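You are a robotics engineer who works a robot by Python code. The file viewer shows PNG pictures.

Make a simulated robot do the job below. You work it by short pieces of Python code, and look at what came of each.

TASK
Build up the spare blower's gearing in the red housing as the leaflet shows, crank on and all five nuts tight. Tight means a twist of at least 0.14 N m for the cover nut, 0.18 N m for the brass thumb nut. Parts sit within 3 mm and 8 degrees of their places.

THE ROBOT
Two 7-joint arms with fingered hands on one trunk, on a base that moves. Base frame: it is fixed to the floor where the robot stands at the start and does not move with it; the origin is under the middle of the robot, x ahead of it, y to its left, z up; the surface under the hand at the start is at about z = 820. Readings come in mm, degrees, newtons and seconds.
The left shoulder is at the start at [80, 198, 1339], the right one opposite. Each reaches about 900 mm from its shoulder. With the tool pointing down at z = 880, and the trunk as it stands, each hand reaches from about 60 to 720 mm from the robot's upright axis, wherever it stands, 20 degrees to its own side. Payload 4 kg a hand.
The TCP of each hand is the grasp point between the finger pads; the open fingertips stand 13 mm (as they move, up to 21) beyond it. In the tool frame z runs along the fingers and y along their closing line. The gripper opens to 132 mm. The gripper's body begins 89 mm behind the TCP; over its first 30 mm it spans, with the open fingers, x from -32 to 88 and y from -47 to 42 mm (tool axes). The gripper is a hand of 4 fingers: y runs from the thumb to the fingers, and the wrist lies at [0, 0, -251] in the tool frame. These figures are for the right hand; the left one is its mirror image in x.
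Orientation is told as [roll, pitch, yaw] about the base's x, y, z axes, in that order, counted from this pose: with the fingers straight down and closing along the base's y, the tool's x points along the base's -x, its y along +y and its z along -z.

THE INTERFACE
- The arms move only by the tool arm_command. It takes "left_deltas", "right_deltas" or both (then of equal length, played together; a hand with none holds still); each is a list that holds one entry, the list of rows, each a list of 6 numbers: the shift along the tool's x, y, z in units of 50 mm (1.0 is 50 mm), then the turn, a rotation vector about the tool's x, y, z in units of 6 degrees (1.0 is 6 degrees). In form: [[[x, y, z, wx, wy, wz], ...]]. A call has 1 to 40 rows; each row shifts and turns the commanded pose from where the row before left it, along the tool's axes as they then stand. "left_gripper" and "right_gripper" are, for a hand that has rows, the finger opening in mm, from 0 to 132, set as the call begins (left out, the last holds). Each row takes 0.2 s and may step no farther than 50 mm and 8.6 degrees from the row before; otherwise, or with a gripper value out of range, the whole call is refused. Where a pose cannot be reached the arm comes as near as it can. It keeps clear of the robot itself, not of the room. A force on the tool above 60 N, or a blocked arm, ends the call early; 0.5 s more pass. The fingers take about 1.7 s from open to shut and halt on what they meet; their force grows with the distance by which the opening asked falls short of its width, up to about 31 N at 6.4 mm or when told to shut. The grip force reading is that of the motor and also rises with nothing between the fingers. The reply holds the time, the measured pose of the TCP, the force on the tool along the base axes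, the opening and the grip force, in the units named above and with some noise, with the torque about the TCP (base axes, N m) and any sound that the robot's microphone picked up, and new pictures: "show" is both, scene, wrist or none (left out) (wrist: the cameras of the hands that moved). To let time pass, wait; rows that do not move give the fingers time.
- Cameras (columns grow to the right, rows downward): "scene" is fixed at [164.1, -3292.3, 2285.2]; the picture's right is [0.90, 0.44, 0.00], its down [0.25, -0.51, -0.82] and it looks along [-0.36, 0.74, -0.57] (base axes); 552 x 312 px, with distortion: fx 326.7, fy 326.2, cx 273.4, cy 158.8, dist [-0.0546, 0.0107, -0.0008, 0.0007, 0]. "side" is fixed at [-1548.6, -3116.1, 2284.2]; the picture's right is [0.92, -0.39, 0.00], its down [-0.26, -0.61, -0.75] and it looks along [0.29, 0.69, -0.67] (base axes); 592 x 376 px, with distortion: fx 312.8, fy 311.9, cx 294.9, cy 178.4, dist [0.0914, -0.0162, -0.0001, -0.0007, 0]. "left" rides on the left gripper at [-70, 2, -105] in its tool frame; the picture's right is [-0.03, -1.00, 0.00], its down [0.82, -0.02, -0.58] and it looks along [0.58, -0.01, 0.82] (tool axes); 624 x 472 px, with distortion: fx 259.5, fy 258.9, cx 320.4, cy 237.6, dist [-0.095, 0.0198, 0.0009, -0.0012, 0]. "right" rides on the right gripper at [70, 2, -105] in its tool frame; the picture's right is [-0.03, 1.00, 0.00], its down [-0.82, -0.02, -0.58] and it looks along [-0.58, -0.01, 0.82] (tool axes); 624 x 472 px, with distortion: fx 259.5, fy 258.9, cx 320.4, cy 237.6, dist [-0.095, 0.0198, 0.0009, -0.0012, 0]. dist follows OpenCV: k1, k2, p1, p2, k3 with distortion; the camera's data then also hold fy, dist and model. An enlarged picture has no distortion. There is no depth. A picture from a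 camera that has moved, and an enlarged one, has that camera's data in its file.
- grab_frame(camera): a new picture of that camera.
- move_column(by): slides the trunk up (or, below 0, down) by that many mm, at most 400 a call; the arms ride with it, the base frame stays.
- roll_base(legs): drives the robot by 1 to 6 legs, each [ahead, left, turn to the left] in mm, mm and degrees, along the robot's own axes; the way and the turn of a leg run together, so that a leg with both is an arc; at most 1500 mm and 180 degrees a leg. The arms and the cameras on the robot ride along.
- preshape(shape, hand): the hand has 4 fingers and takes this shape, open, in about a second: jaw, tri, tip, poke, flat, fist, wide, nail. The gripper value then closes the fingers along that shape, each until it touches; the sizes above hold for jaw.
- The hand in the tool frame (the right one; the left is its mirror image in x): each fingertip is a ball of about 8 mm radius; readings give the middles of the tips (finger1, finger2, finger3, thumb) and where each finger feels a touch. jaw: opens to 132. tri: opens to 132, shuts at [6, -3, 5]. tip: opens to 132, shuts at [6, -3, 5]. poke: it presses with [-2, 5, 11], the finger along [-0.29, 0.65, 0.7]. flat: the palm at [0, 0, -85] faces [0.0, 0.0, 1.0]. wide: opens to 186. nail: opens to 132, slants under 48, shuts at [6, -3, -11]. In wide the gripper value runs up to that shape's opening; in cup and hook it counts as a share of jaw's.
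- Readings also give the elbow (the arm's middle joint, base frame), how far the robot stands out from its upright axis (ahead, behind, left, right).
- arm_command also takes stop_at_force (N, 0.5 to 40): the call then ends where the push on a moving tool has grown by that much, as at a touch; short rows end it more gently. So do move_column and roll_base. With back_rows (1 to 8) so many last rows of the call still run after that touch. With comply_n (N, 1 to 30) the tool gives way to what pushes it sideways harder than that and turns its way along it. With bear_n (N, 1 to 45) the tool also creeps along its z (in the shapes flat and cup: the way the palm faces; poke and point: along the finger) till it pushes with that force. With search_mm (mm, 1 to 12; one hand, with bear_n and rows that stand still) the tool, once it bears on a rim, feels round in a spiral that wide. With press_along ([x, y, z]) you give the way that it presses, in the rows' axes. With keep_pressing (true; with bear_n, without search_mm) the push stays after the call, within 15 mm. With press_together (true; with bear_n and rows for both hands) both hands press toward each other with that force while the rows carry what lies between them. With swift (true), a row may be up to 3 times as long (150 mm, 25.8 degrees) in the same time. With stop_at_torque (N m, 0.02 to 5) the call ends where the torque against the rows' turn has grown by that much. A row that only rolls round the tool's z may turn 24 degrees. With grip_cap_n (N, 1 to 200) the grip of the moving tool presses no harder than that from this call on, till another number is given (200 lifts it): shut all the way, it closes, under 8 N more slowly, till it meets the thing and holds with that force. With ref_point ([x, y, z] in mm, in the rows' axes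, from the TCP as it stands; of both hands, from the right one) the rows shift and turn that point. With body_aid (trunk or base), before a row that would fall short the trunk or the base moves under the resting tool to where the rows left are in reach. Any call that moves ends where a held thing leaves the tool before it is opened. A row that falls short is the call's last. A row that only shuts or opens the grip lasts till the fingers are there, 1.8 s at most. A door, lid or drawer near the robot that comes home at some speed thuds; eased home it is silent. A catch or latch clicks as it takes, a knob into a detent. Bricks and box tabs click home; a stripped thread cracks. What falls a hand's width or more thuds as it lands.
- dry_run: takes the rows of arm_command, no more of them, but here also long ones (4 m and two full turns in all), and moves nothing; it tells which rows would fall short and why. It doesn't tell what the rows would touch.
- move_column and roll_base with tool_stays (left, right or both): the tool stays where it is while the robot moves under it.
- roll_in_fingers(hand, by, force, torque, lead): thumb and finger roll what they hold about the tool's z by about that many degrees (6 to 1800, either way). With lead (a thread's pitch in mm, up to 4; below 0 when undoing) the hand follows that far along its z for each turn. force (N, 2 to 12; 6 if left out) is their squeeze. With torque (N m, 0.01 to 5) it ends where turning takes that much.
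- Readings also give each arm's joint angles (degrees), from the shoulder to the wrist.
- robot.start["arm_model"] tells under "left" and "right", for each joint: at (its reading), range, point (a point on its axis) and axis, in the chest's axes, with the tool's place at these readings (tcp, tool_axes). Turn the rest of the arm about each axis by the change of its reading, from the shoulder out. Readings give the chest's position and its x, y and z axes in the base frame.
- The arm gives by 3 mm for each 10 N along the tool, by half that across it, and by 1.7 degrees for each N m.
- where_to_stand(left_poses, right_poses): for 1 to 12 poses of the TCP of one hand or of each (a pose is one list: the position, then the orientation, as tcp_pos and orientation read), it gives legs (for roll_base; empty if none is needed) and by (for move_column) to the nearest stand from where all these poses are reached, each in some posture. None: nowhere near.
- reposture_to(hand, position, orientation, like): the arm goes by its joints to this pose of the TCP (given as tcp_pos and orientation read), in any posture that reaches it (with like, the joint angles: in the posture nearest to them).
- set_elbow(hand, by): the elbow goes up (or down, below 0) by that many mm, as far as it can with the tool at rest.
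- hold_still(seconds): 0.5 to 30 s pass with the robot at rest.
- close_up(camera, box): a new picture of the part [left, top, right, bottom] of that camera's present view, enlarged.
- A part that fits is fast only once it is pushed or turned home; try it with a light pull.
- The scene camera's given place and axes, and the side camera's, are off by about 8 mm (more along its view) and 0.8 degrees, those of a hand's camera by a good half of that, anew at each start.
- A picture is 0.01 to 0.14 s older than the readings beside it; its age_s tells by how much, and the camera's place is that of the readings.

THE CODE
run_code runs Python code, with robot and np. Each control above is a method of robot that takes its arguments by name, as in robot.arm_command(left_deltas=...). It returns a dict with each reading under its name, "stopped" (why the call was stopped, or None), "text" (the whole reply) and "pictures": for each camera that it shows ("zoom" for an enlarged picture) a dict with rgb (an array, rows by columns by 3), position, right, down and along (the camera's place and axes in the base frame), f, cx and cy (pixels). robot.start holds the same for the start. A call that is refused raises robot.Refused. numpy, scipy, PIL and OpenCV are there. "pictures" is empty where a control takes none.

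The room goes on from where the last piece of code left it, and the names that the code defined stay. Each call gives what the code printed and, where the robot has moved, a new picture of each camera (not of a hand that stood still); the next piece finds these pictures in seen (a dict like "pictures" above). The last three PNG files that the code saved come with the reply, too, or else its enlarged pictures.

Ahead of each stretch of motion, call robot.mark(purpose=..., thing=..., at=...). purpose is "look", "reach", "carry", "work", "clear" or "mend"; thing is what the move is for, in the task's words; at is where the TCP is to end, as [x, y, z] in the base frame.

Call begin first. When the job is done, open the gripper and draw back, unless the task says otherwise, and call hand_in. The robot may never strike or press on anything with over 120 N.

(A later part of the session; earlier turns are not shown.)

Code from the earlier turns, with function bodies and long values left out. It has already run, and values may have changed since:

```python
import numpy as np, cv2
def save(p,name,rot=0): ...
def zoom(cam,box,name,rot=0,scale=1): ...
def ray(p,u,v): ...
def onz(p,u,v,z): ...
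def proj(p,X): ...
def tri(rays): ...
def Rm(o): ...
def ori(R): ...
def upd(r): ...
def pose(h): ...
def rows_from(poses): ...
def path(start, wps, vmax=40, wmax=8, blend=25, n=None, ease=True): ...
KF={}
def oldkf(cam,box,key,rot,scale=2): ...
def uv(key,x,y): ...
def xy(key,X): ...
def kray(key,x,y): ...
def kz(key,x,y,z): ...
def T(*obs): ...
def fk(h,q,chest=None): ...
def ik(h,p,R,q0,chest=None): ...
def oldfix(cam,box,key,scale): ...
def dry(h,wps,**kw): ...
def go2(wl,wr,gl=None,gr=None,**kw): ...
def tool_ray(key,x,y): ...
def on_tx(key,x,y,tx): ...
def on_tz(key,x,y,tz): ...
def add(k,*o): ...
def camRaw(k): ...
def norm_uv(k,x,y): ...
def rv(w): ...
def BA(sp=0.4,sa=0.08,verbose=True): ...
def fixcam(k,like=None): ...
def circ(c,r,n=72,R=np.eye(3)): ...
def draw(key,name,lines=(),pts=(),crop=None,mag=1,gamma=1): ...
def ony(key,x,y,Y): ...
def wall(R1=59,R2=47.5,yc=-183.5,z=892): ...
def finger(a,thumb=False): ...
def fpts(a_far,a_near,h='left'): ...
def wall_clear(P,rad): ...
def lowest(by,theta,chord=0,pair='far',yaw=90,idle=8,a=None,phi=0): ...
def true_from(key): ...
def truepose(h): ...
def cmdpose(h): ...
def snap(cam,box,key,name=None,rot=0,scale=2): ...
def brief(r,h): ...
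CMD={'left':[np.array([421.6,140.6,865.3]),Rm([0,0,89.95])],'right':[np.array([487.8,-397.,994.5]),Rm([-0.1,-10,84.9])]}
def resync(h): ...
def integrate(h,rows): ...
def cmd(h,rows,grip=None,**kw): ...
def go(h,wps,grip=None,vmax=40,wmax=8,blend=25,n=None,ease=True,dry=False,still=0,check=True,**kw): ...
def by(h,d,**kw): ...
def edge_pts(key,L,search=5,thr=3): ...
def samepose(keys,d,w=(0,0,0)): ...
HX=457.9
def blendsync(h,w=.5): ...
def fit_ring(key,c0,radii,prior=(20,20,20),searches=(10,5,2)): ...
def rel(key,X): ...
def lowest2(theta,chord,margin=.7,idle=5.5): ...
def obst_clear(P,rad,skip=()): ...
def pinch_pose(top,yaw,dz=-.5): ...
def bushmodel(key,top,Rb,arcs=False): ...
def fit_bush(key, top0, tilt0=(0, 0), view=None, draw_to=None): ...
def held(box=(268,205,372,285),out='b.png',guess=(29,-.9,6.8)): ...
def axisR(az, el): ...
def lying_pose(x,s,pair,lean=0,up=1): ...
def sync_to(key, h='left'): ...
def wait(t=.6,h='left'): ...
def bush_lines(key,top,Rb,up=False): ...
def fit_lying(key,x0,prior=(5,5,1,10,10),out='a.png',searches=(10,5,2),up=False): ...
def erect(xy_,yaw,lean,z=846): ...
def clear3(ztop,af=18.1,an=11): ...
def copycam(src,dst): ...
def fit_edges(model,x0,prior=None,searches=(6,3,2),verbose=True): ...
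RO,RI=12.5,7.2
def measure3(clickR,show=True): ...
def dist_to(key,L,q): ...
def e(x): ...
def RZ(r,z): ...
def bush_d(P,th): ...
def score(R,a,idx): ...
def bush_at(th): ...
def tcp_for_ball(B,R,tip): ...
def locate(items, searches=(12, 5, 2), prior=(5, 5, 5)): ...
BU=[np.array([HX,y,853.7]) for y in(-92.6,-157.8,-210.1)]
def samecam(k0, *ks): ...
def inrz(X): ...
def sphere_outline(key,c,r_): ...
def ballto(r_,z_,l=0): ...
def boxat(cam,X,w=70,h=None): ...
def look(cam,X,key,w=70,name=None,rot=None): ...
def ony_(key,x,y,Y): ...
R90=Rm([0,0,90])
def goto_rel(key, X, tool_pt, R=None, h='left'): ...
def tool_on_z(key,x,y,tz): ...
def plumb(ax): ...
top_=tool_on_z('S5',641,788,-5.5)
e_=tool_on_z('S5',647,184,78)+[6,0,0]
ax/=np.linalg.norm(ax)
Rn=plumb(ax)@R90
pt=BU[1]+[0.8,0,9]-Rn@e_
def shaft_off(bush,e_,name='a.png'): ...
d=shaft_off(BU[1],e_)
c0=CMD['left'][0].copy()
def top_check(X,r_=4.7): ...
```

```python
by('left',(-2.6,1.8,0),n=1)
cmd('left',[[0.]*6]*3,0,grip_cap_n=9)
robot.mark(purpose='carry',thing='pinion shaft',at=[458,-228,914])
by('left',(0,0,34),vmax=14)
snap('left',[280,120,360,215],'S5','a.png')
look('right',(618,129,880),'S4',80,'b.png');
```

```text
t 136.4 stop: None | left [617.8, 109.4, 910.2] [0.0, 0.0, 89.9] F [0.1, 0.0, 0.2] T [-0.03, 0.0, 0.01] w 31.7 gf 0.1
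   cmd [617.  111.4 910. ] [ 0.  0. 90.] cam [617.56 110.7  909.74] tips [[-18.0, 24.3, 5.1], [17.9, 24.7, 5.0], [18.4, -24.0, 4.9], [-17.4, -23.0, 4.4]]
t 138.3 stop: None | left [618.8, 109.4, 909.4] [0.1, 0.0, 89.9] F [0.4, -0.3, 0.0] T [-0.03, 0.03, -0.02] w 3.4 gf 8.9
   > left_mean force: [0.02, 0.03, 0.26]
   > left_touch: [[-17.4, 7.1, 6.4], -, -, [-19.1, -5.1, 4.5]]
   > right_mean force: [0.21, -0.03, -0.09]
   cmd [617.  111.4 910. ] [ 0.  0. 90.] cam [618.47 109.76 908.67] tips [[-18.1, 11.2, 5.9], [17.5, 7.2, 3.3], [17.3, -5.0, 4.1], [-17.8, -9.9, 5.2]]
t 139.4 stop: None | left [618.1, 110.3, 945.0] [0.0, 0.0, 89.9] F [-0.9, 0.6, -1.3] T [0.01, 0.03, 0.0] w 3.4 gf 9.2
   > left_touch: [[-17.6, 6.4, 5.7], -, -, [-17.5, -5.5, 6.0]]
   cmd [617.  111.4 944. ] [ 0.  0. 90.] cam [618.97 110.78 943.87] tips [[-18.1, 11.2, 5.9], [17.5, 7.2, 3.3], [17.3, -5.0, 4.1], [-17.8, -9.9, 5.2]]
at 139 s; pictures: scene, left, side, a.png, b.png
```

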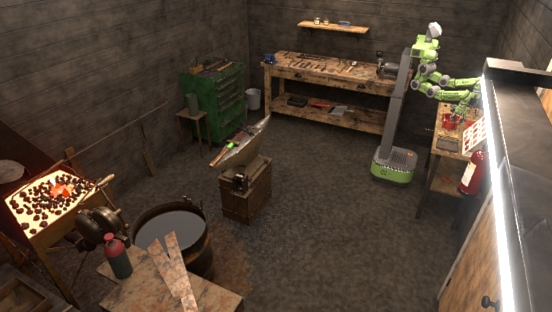

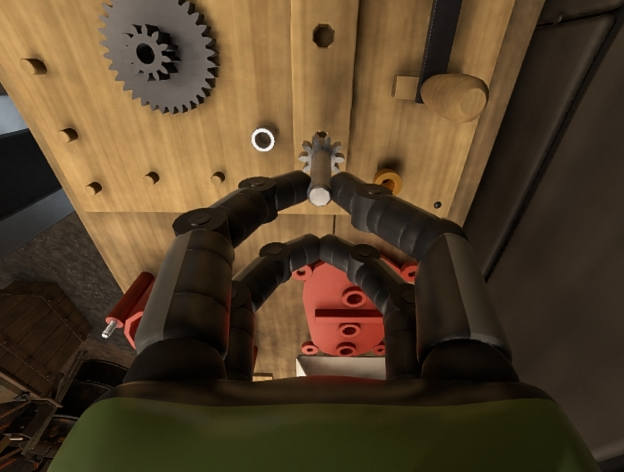

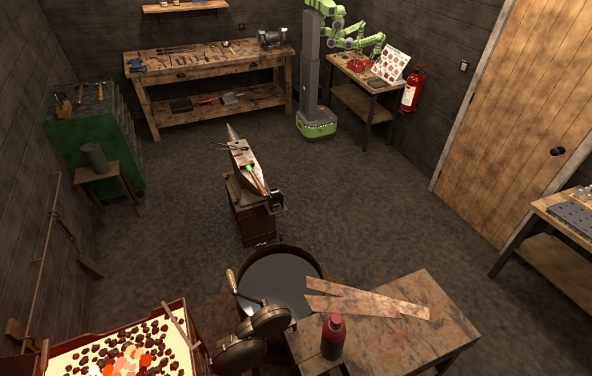

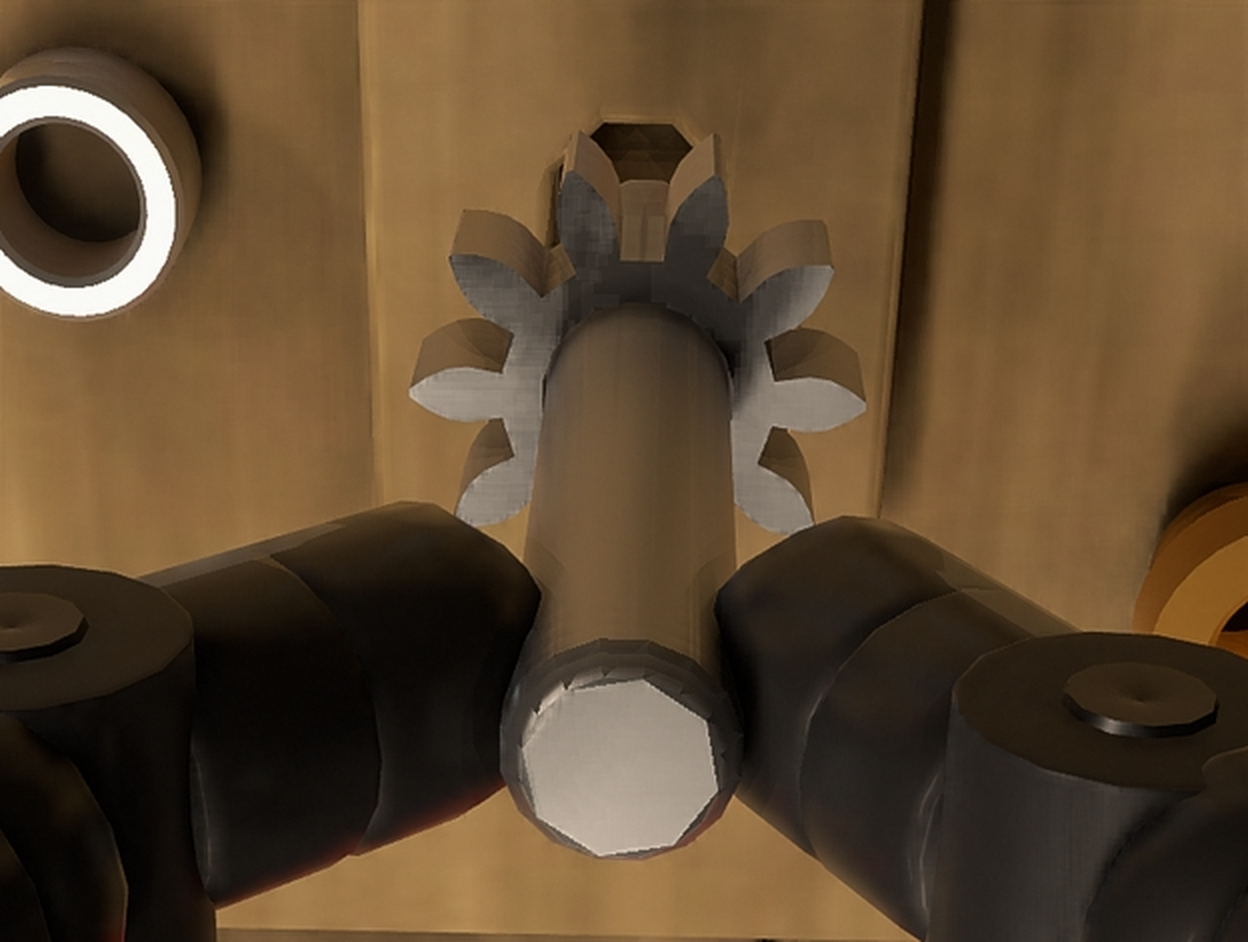

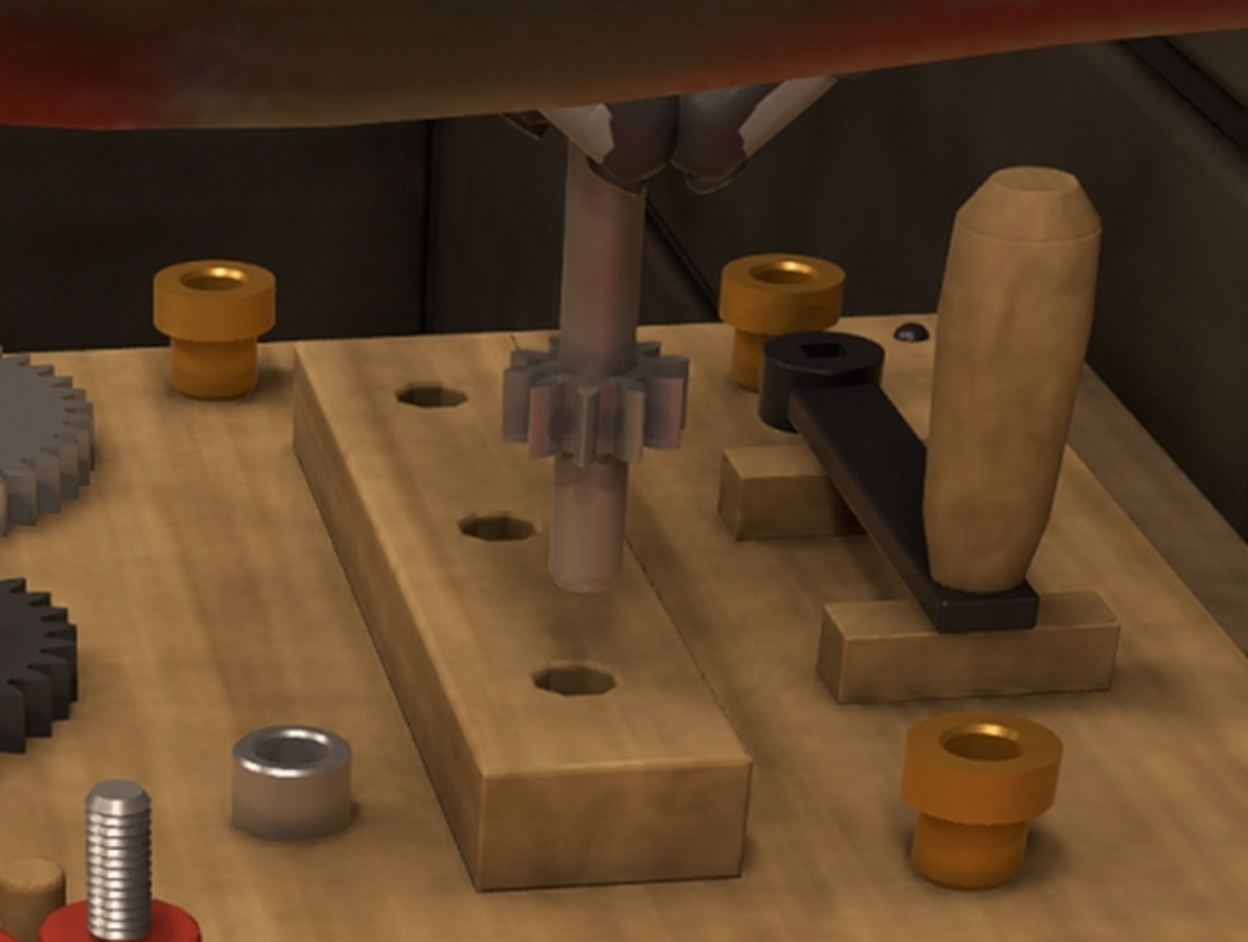

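```python
top_=tool_on_z('S5',620,768,-4.8);e_=tool_on_z('S5',645,181,78.5)+[6,0,0];print(top_,e_,tool_on_z('S5',638,397,46))
ax=R90@(top_-e_);ax/=np.linalg.norm(ax);Rn=plumb(ax)@R90;print(ori(Rn))
pt=BU[2]+[0.3,0,11]-Rn@e_;print(pt)
go('left',[((610,100,985),None),((560,0,1010),Rn),((496,-190,1012),None),(pt+[0,1.5,52],None),(pt,None)],vmax=42,blend=18,still=3)
d=shaft_off(BU[2],e_)
look('right',(HX,-210,900),'S4',110,'b.png');
```

```text
[-18.27   1.26  -4.8 ] [-17.25  -0.72  78.5 ] [-18.49  -0.03  46.  ]
[ 1.36 -0.7  89.99]
[ 459.35 -228.31  942.98]
t 143.1 stop: None | left [459.5, -230.5, 939.1] [1.2, -0.8, 90.0] F [0.2, 0.2, -0.7] T [-0.04, -0.01, -0.04] w 3.4 gf 9.2
   > left_mean force: [0.06, 0.17, -1.21]
   > left_touch: [[-18.1, 7.2, 5.7], -, -, [-17.7, -5.0, 5.1]]
   > right_mean force: [0.18, -0.31, -0.06]
   cmd [ 459.35 -228.31  942.98] [ 1.36 -0.7  89.99] cam [ 459.29 -230.75  940.09] tips [[-18.1, 11.2, 5.9], [17.5, 7.2, 3.3], [17.3, -5.0, 4.1], [-17.8, -9.9, 5.2]]
   fit [ 457.67 -211.01  853.7 ] inliers 35 / 45
   fit [ 457.67 -211.    853.7 ] inliers 62 / 93
end-bush [ 0.48 -1.13  8.22]
at 143 s; pictures: scene, left, side, a.png, b.png
```

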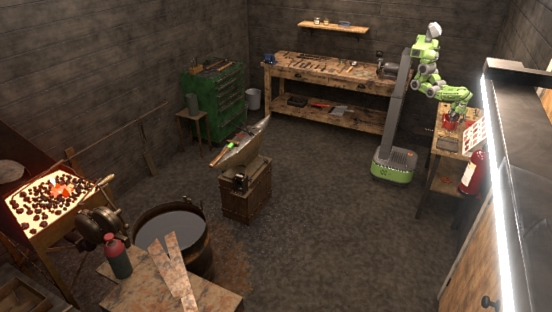

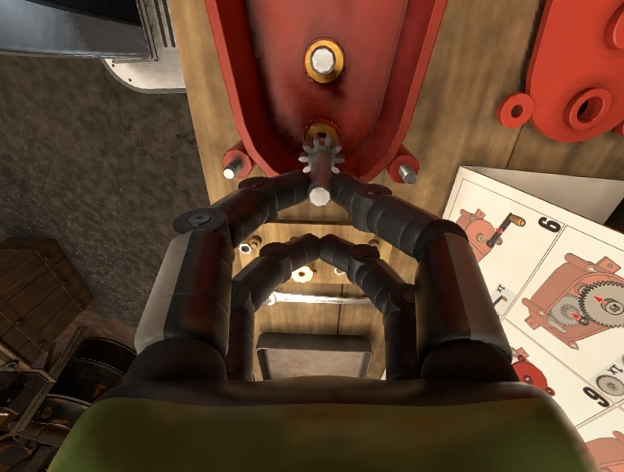

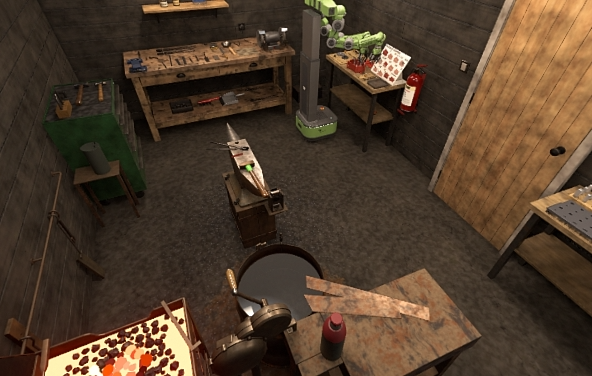

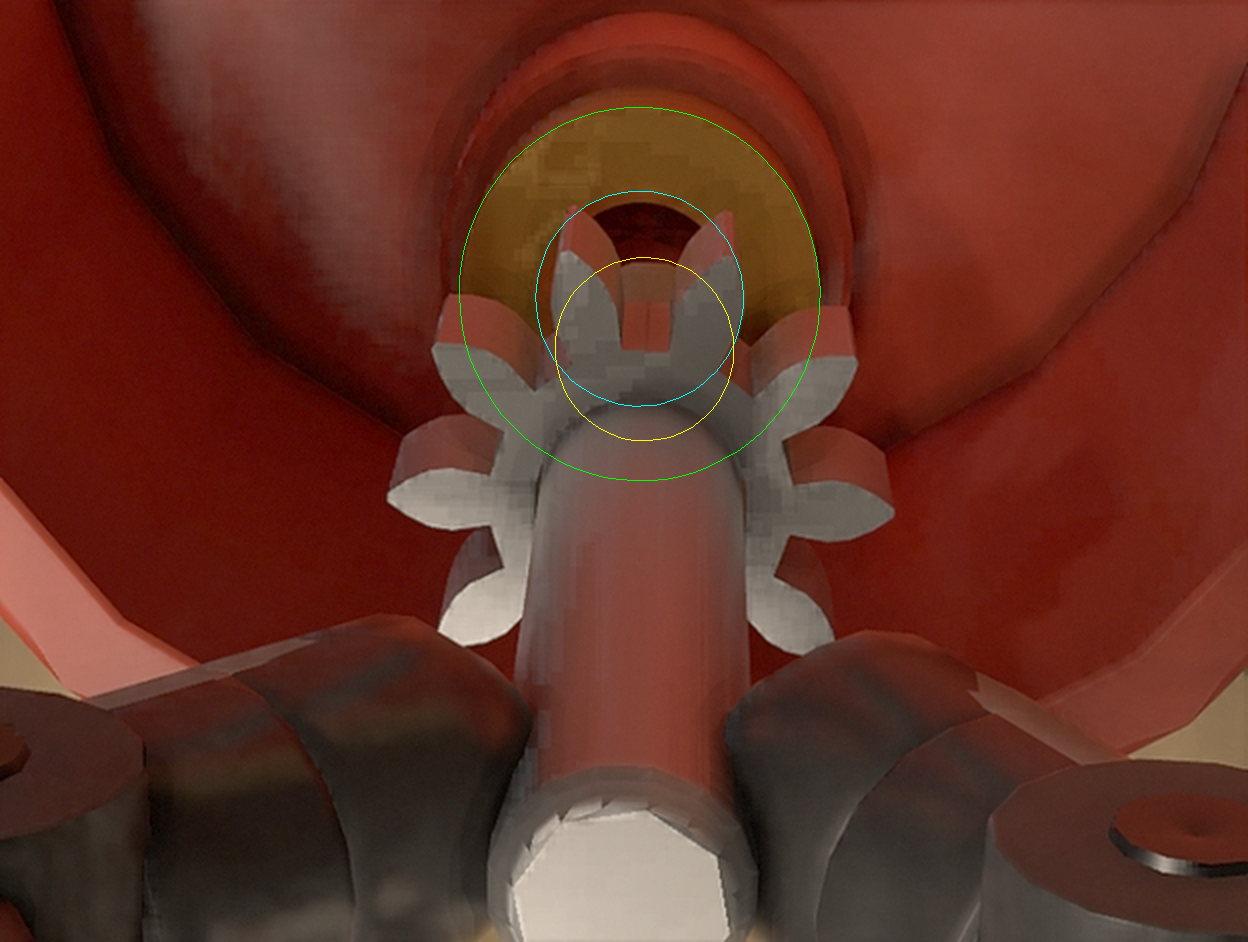

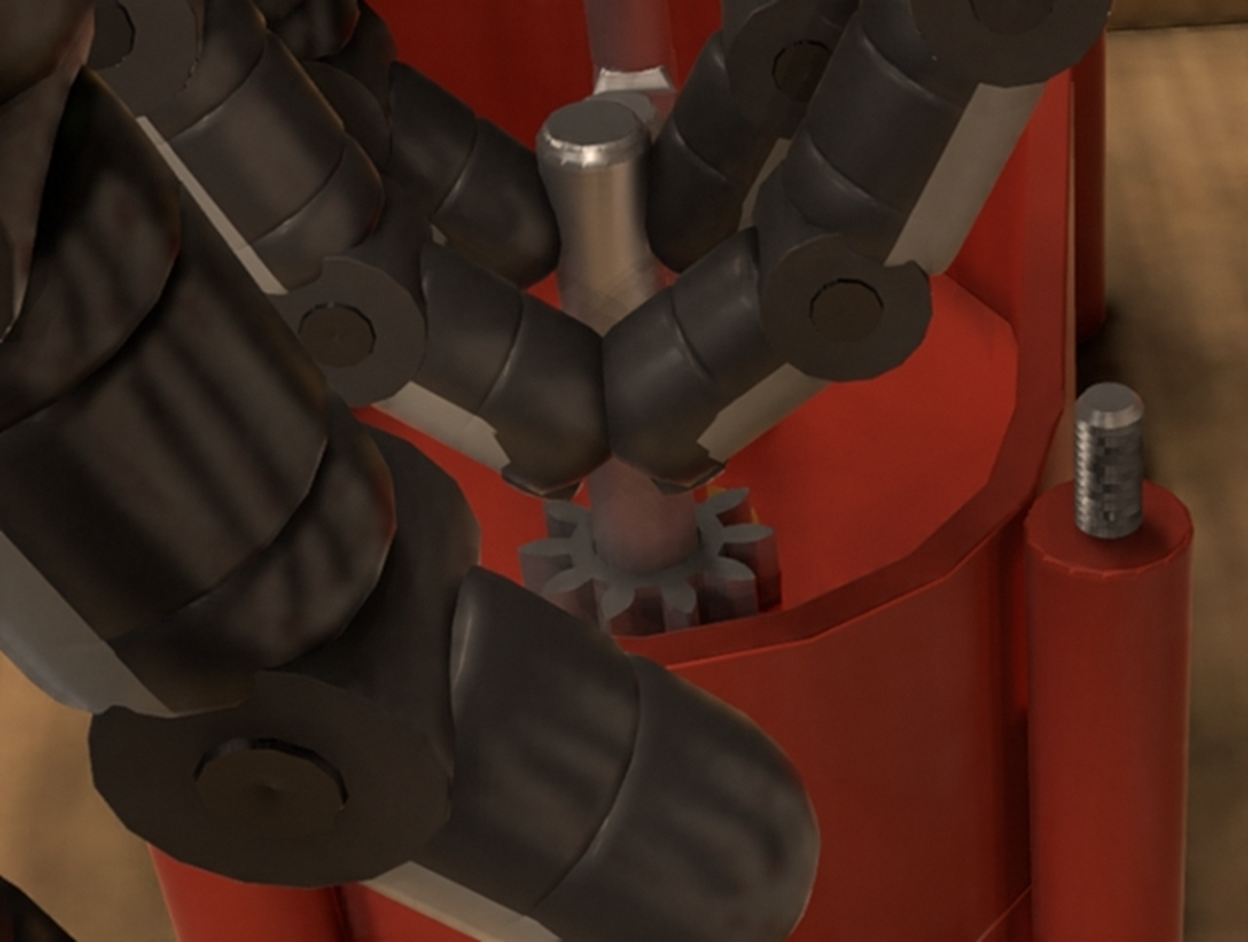

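```python
c0=CMD['left'][0].copy()
go('left',[(c0+[-0.5,0.5,-2],None),(c0+[-0.5,0.5,-34],None)],vmax=5,blend=1,stop_at_force=4)
snap('left',[280,120,360,215],'S5','a.png');
```

```text
t 145.5 stop: stopped in row 9 (left hand): the force on the tool changed by as much as was asked; the commanded pose now lies on the row's line, as far along as the tool got | left [459.8, -229.0, 913.7] [1.2, -0.9, 90.0] F [-0.3, 0.2, 0.7] T [-0.01, -0.03, -0.02] w 3.5 gf 9.3
   > left_touch: [[-18.2, 6.7, 4.4], -, -, [-18.4, -5.2, 5.1]]
   > stopped in row 9 (left hand): the force on the tool changed by as much as was asked; the commanded pose now lies on the row's line, as far along as the tool got
   resynced
   cmd [ 459.62 -228.58  913.48] [ 1.2 -0.9 90. ] cam [ 459.2  -227.61  912.96] tips [[-18.1, 11.2, 5.9], [17.5, 7.2, 3.3], [17.3, -5.0, 4.1], [-17.8, -9.9, 5.2]]
at 146 s; pictures: scene, left, side, a.png
```

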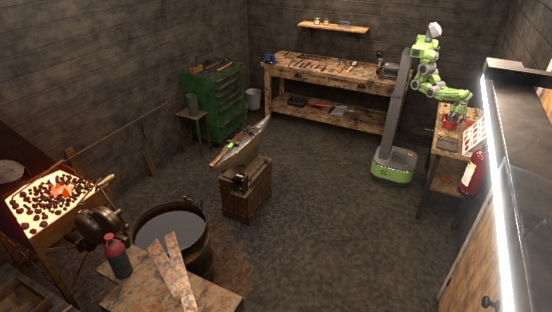

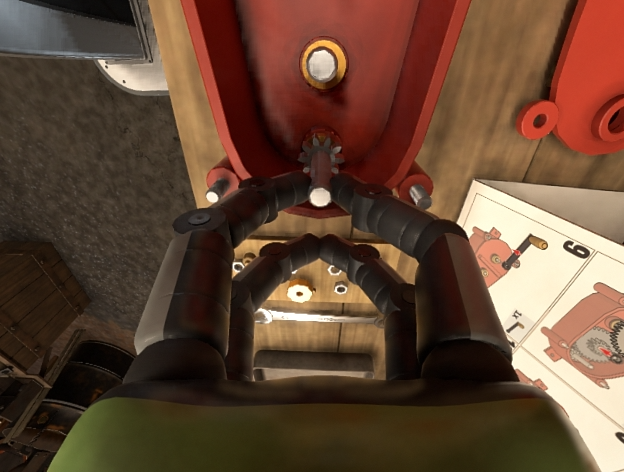

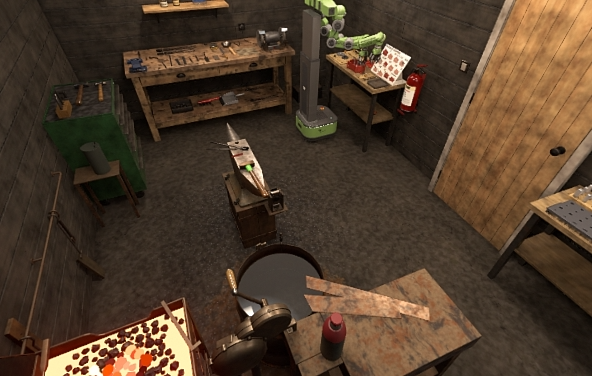

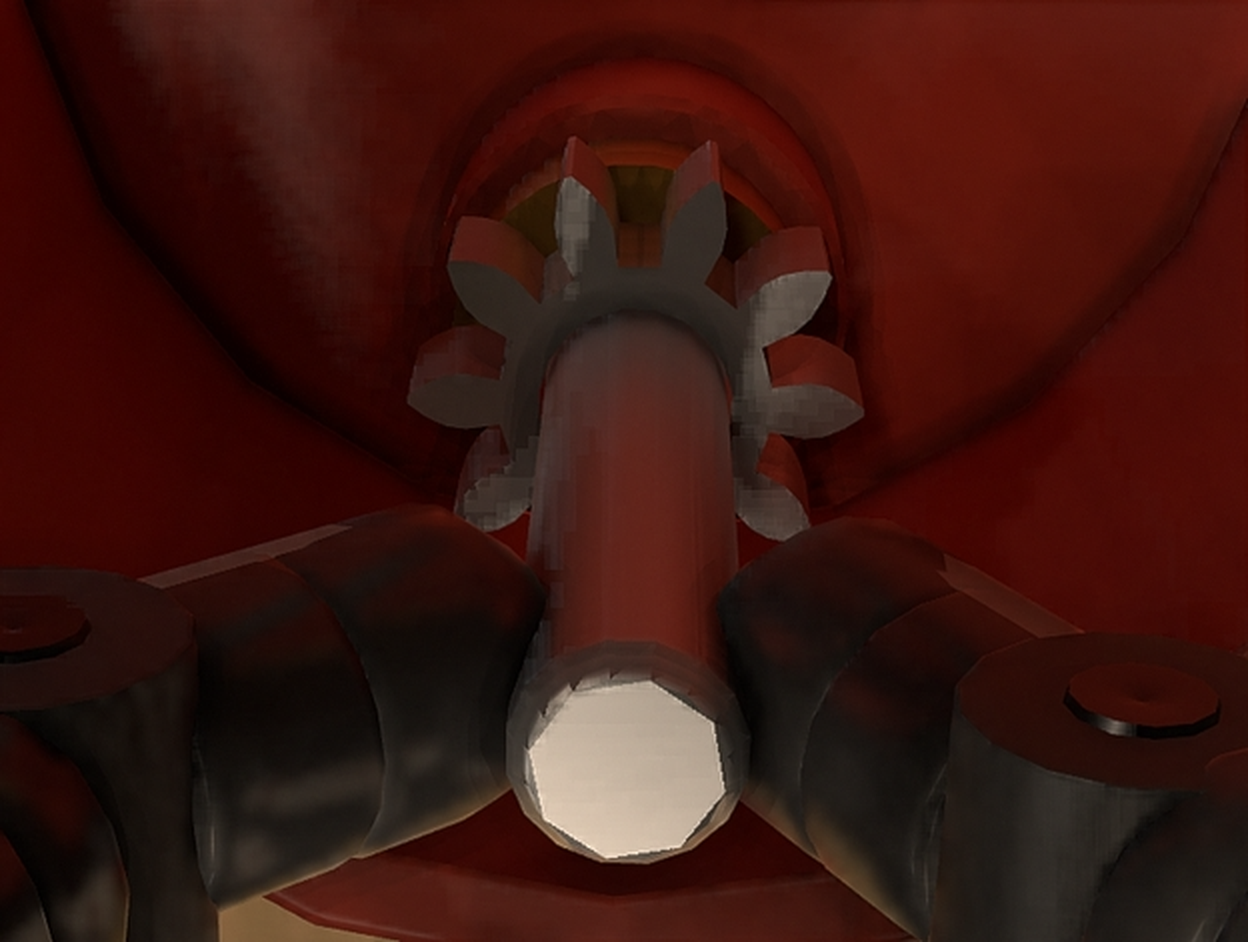

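```python
robot.mark(purpose='clear',thing='pinion shaft',at=[460,-228,960])
cmd('left',[[0.]*6]*1,38)
robot.mark(purpose='reach',thing='dark compound gear',at=[498,186.5,853])
go('left',[((460,-228,955),R90),((475,-170,975),None),((490,-40,975),None),((498,170,925),None),((498.1,186.5,900),None),((498.1,186.5,872),None)],vmax=46,blend=16,still=3)
snap('left',[240,140,400,275],'G1','a.png')
look('right',(HX,-158,905),'S4',100,'b.png');
```

```text
t 146.8 stop: None | left [459.5, -229.0, 913.7] [1.2, -0.9, 90.0] F [0.0, 0.6, -0.6] T [0.02, -0.04, 0.01] w 36.5 gf 0.0
   > left_mean force: [-0.02, 0.07, 0.32]
   > right_mean force: [0.0, -0.01, -0.13]
   cmd [ 459.62 -228.58  913.48] [ 1.2 -0.9 90. ] cam [ 458.99 -227.65  912.99] tips [[-18.1, 27.2, 4.8], [19.0, 26.2, 5.0], [18.6, -26.1, 5.1], [-19.2, -26.7, 5.4]]
t 150.1 stop: None | left [498.0, 186.4, 870.5] [-0.1, 0.1, 90.0] F [-0.2, 0.0, 0.8] T [0.03, 0.01, -0.02] w 37.2 gf 0.1
   > left_mean force: [0.31, 0.0, -0.24]
   > right_mean force: [-0.24, -0.38, 0.08]
   cmd [498.1 186.5 872. ] [ 0.  0. 90.] cam [497.42 187.74 870.52] tips [[-18.1, 27.2, 4.8], [18.6, 26.7, 4.6], [18.6, -26.1, 5.1], [-19.2, -26.7, 5.4]]
at 150 s; pictures: scene, left, side, a.png, b.png
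```

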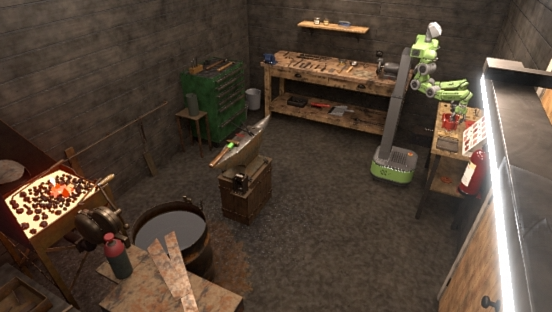

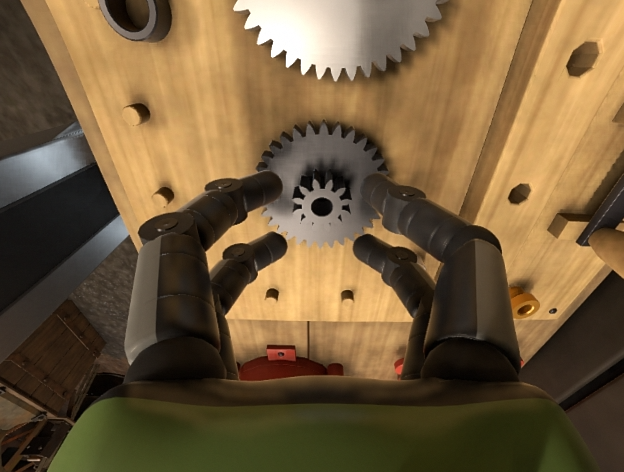

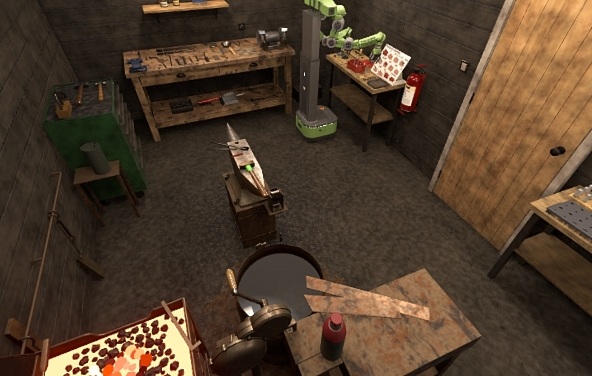

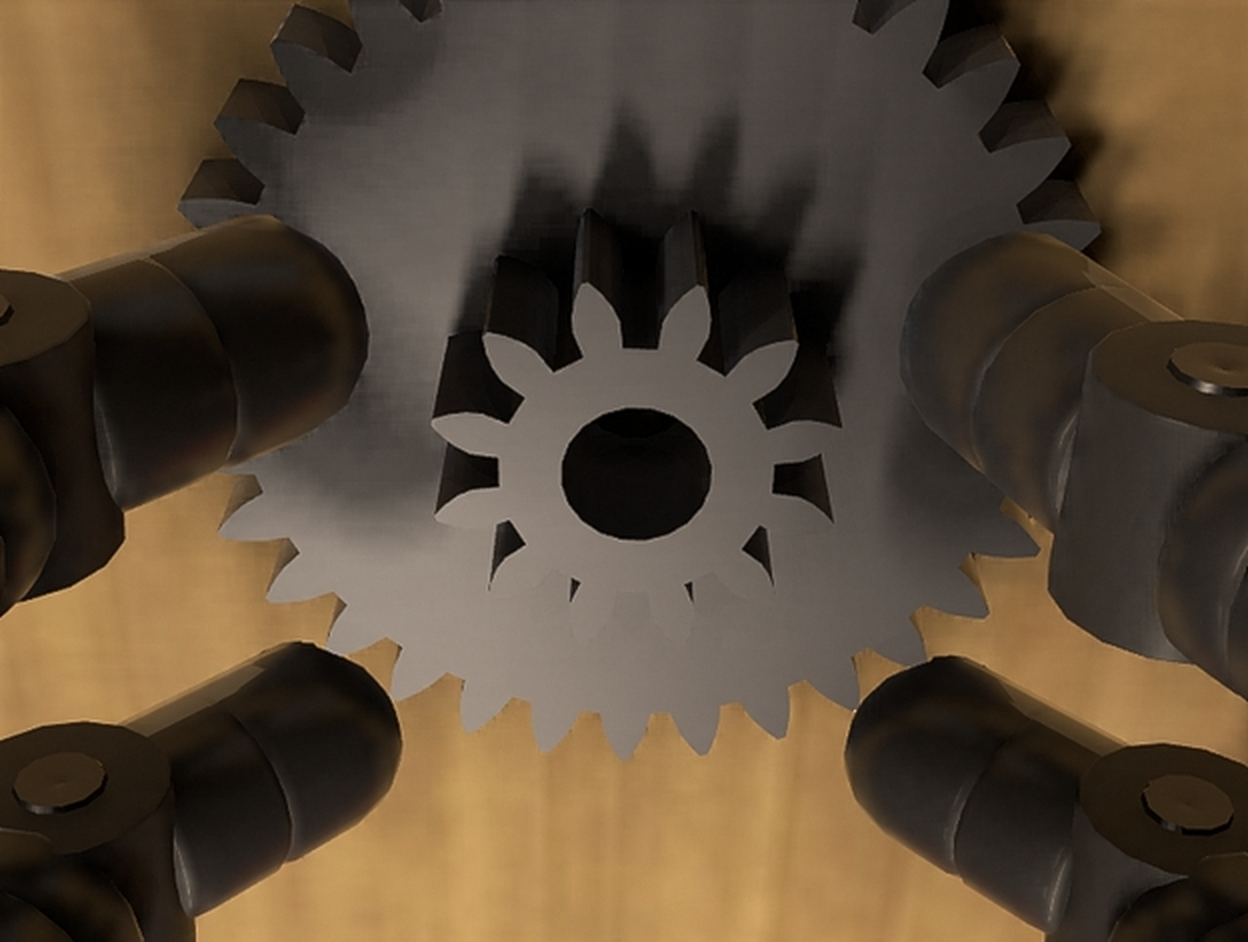

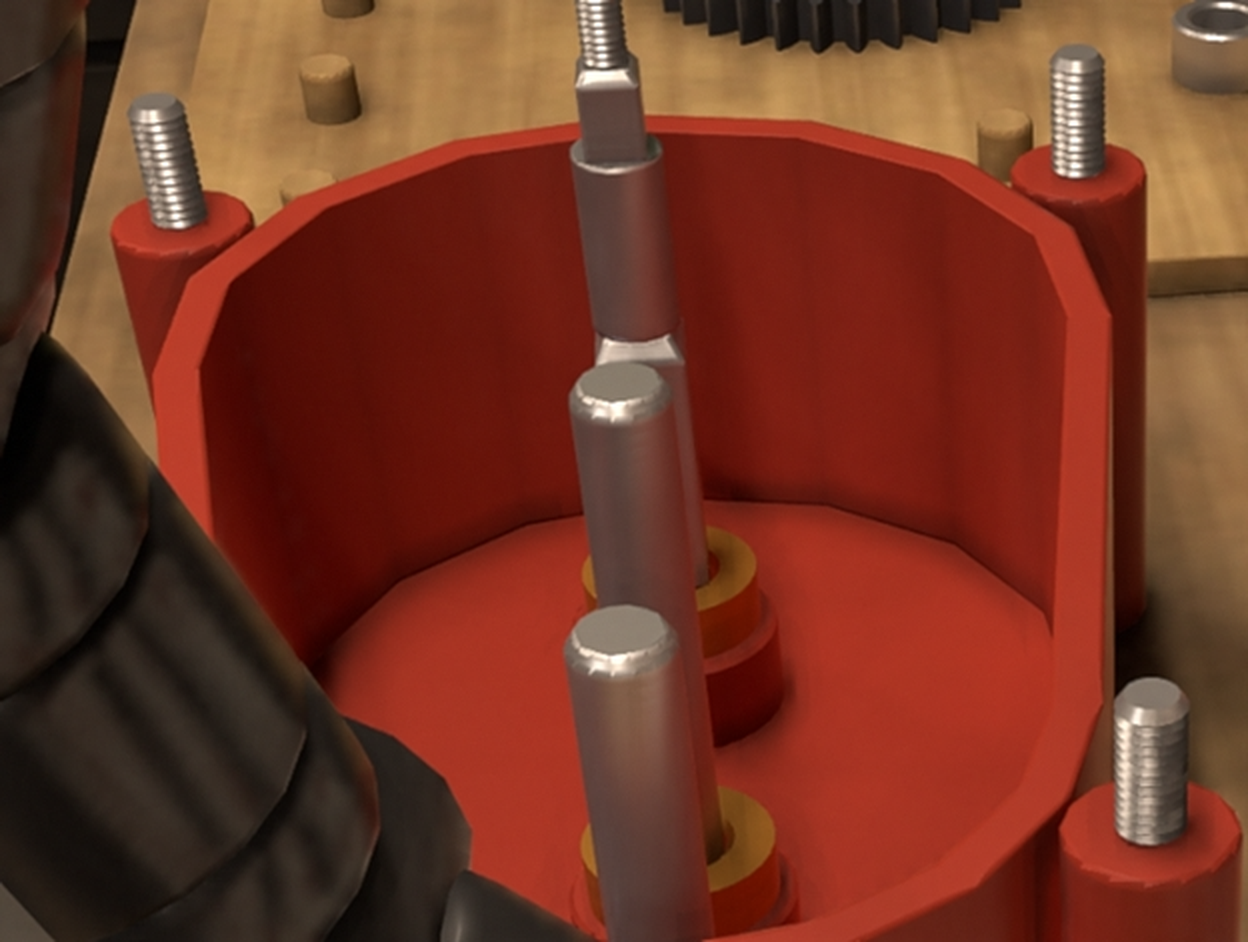

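```python
pp,RR=KF['G1']['tcp']
c=fit_ring('G1',kz('G1',636,473,853.4),(6.25,),prior=(5,5,.05),searches=(6,3,2));print(c,RR.T@(c-pp))
for q in[(585,284),(703,287),(432,424),(843,425),(435,517),(833,521)]: v=kz('G1',*q,853.4)-c;print(np.hypot(*v[:2]).round(1),np.degrees(np.arctan2(v[1],v[0])).round(1),end=' | ')
print()
for q in[(625,760),(547,752),(704,755),(179,208),(1100,235),(218,532),(1040,550)]: v=kz('G1',*q,838)-c;print(np.hypot(*v[:2]).round(1),np.degrees(np.arctan2(v[1],v[0])).round(1),end=' | ')
print()
print('shaft tops',kz('S4',618,381,918),kz('S4',621,628,918))
p=goto_rel('G1',np.r_[c[:2],849],(0,0.2,5));print(p)
go('left',[(p,None)],vmax=12,still=2)
snap('left',[240,150,400,285],'G1');pp,RR=KF['G1']['tcp']
c=fit_ring('G1',c,(6.25,),prior=(5,5,.05),searches=(15,6,2));print(RR.T@(c-pp))
draw('G1','a.png',[circ(c,6.25),circ(c,17.5),circ(c-[0,0,15.4],42.5)],gamma=.7)
```

```text
fit [497.76 188.32 853.37] inliers 30 / 70
[497.76 188.32 853.37] [-0.53 -0.34 17.15]
17.4 104.4 | 17.4 74.1 | 17.2 164.7 | 17.5 17.1 | 17.2 -166.0 | 17.1 -13.1 | 
42.0 -89.8 | 41.8 -100.9 | 42.0 -78.6 | 41.8 157.2 | 42.1 21.6 | 41.7 -158.4 | 42.1 -21.9 | 
shaft tops [ 458.55 -160.11  918.  ] [ 458.61 -211.63  918.  ]
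[498.64 187.07 855.48]
t 151.2 stop: None | left [498.3, 188.0, 853.9] [-0.1, 0.1, 90.0] F [-0.3, 0.2, 0.3] T [0.0, 0.02, 0.02] w 37.2 gf 0.1
   > left_mean force: [-0.53, 0.25, -0.06]
   > right_mean force: [0.11, 0.14, -0.45]
   cmd [498.64 187.07 855.48] [ 0.  0. 90.] cam [499.39 188.35 853.68] tips [[-18.1, 27.2, 4.8], [18.6, 26.7, 4.6], [18.6, -26.1, 5.1], [-19.2, -26.7, 5.4]]
   fit [498.6  188.01 853.34] inliers 26 / 70
[0.35 0.79 0.34]
at 151 s; pictures: scene, left, side, a.png
```

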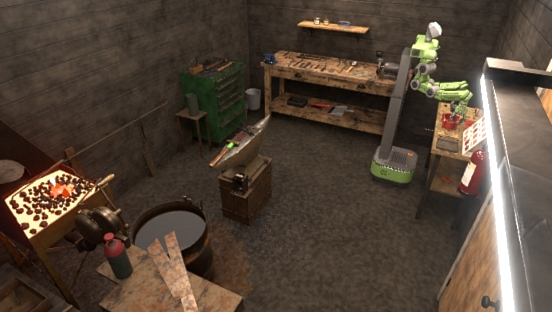

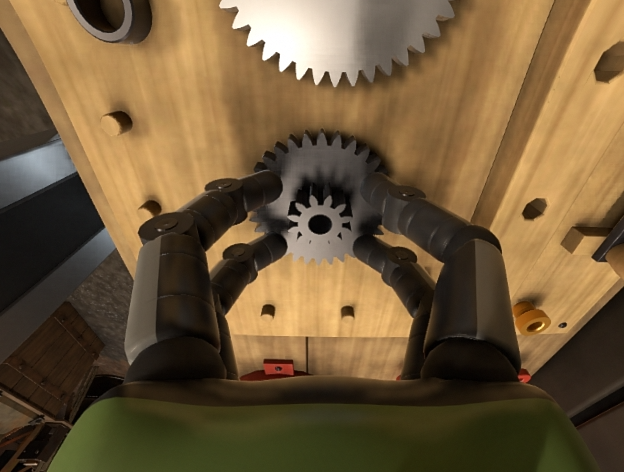

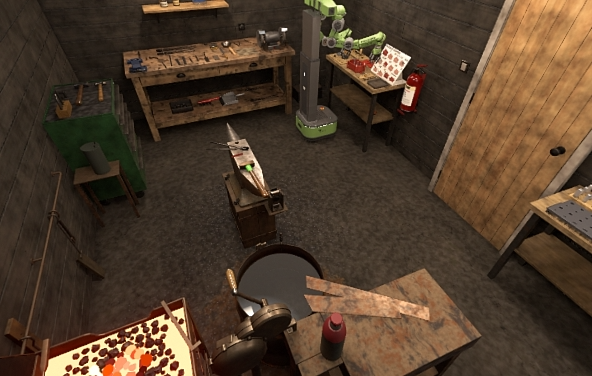

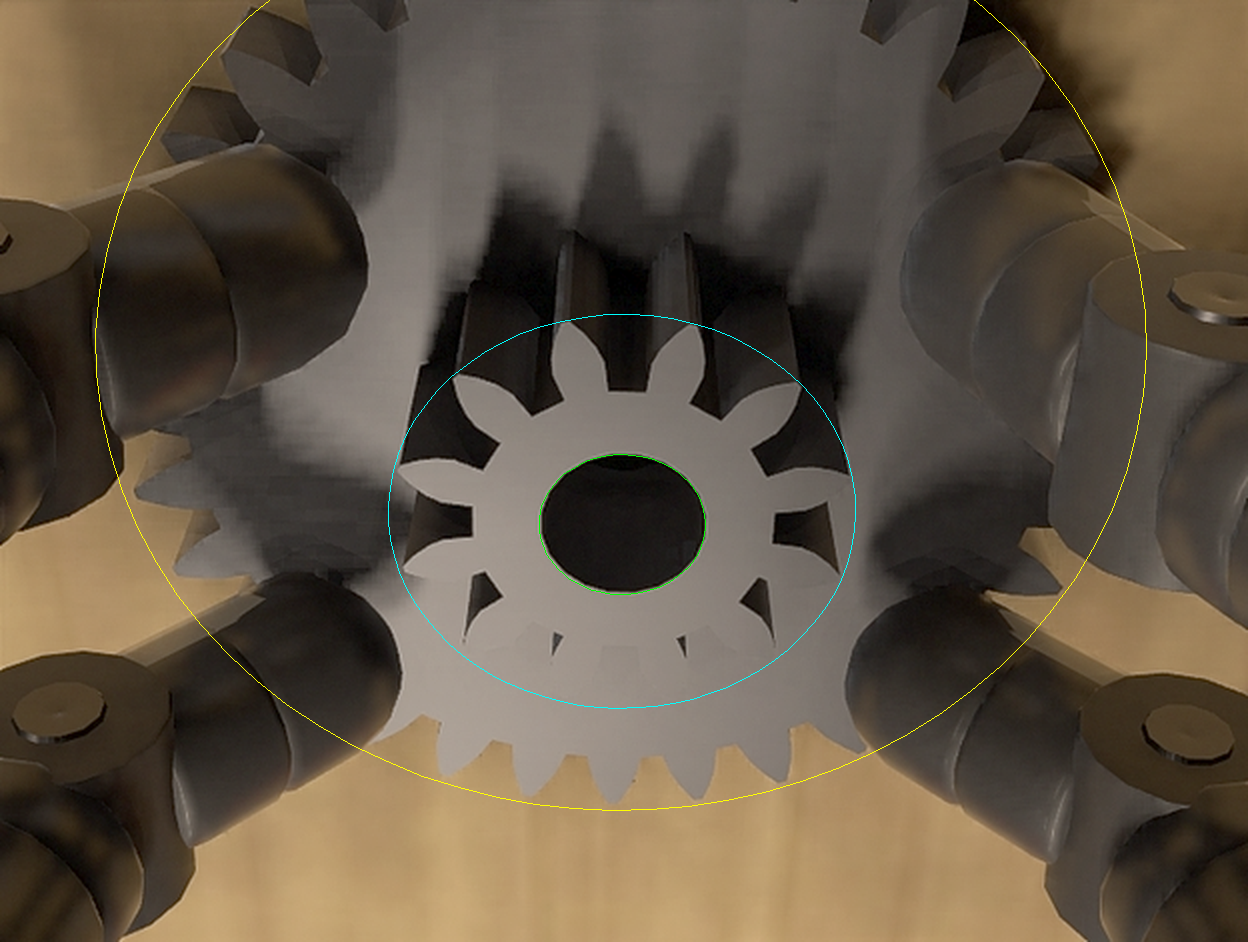

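```python
cmd('left',[[0.]*6]*3,0,grip_cap_n=22)
robot.mark(purpose='carry',thing='dark compound gear',at=[458,-158,880])
by('left',(0,0,24),vmax=10,still=2)
snap('left',[240,120,400,285],'G1');pp,RR=KF['G1']['tcp']
c=fit_ring('G1',pp+RR@[0,0.3,0.5],(6.25,),prior=(5,5,.5),searches=(15,6,2));print(RR.T@(c-pp))
draw('G1','a.png',[circ(c,6.25),circ(c,17.5),circ(c-[0,0,16],42.5)],gamma=.7)
look('right',(498,187,865),'S4',70,'b.png');
```

```text
t 153.1 stop: None | left [497.9, 187.8, 853.4] [0.0, 0.1, 90.0] F [0.0, -0.2, 0.0] T [-0.02, -0.02, -0.01] w 11.1 gf 15.0
   > left_mean force: [0.01, 0.04, -0.09]
   > left_touch: [[-16.2, 6.2, 2.5], [15.5, 7.3, 1.5], [16.1, -6.0, 2.2], [-16.9, -5.7, 3.6]]
   > right_mean force: [-0.21, -0.03, 0.23]
   cmd [498.64 187.07 855.48] [ 0.  0. 90.] cam [499.03 188.27 853.18] tips [[-17.8, 9.2, 3.8], [18.4, 9.6, 2.4], [18.6, -9.2, 2.7], [-19.2, -8.7, 3.5]]
t 154.4 stop: stopped in row 5 (left hand): the held thing left the tool; the commanded pose is now the measured one | left [498.3, 186.5, 872.4] [-0.1, 0.1, 90.0] F [-0.3, 0.2, 0.2] T [-0.02, -0.03, -0.01] w 0.1 gf 4.0
   > stopped in row 5 (left hand): the held thing left the tool; the commanded pose is now the measured one
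   resynced
   cmd [498.08 186.92 872.18] [-0.1  0.1 90. ] cam [497.56 187.91 871.67] tips [[-18.3, 7.4, 5.0], [17.9, 8.2, 4.7], [17.8, -8.2, 5.3], [-19.3, -7.7, 5.0]]
   fit [495.55 186.21 871.01] inliers 20 / 35
[1.7  2.02 0.67]
at 154 s; pictures: scene, left, side, a.png, b.png
```

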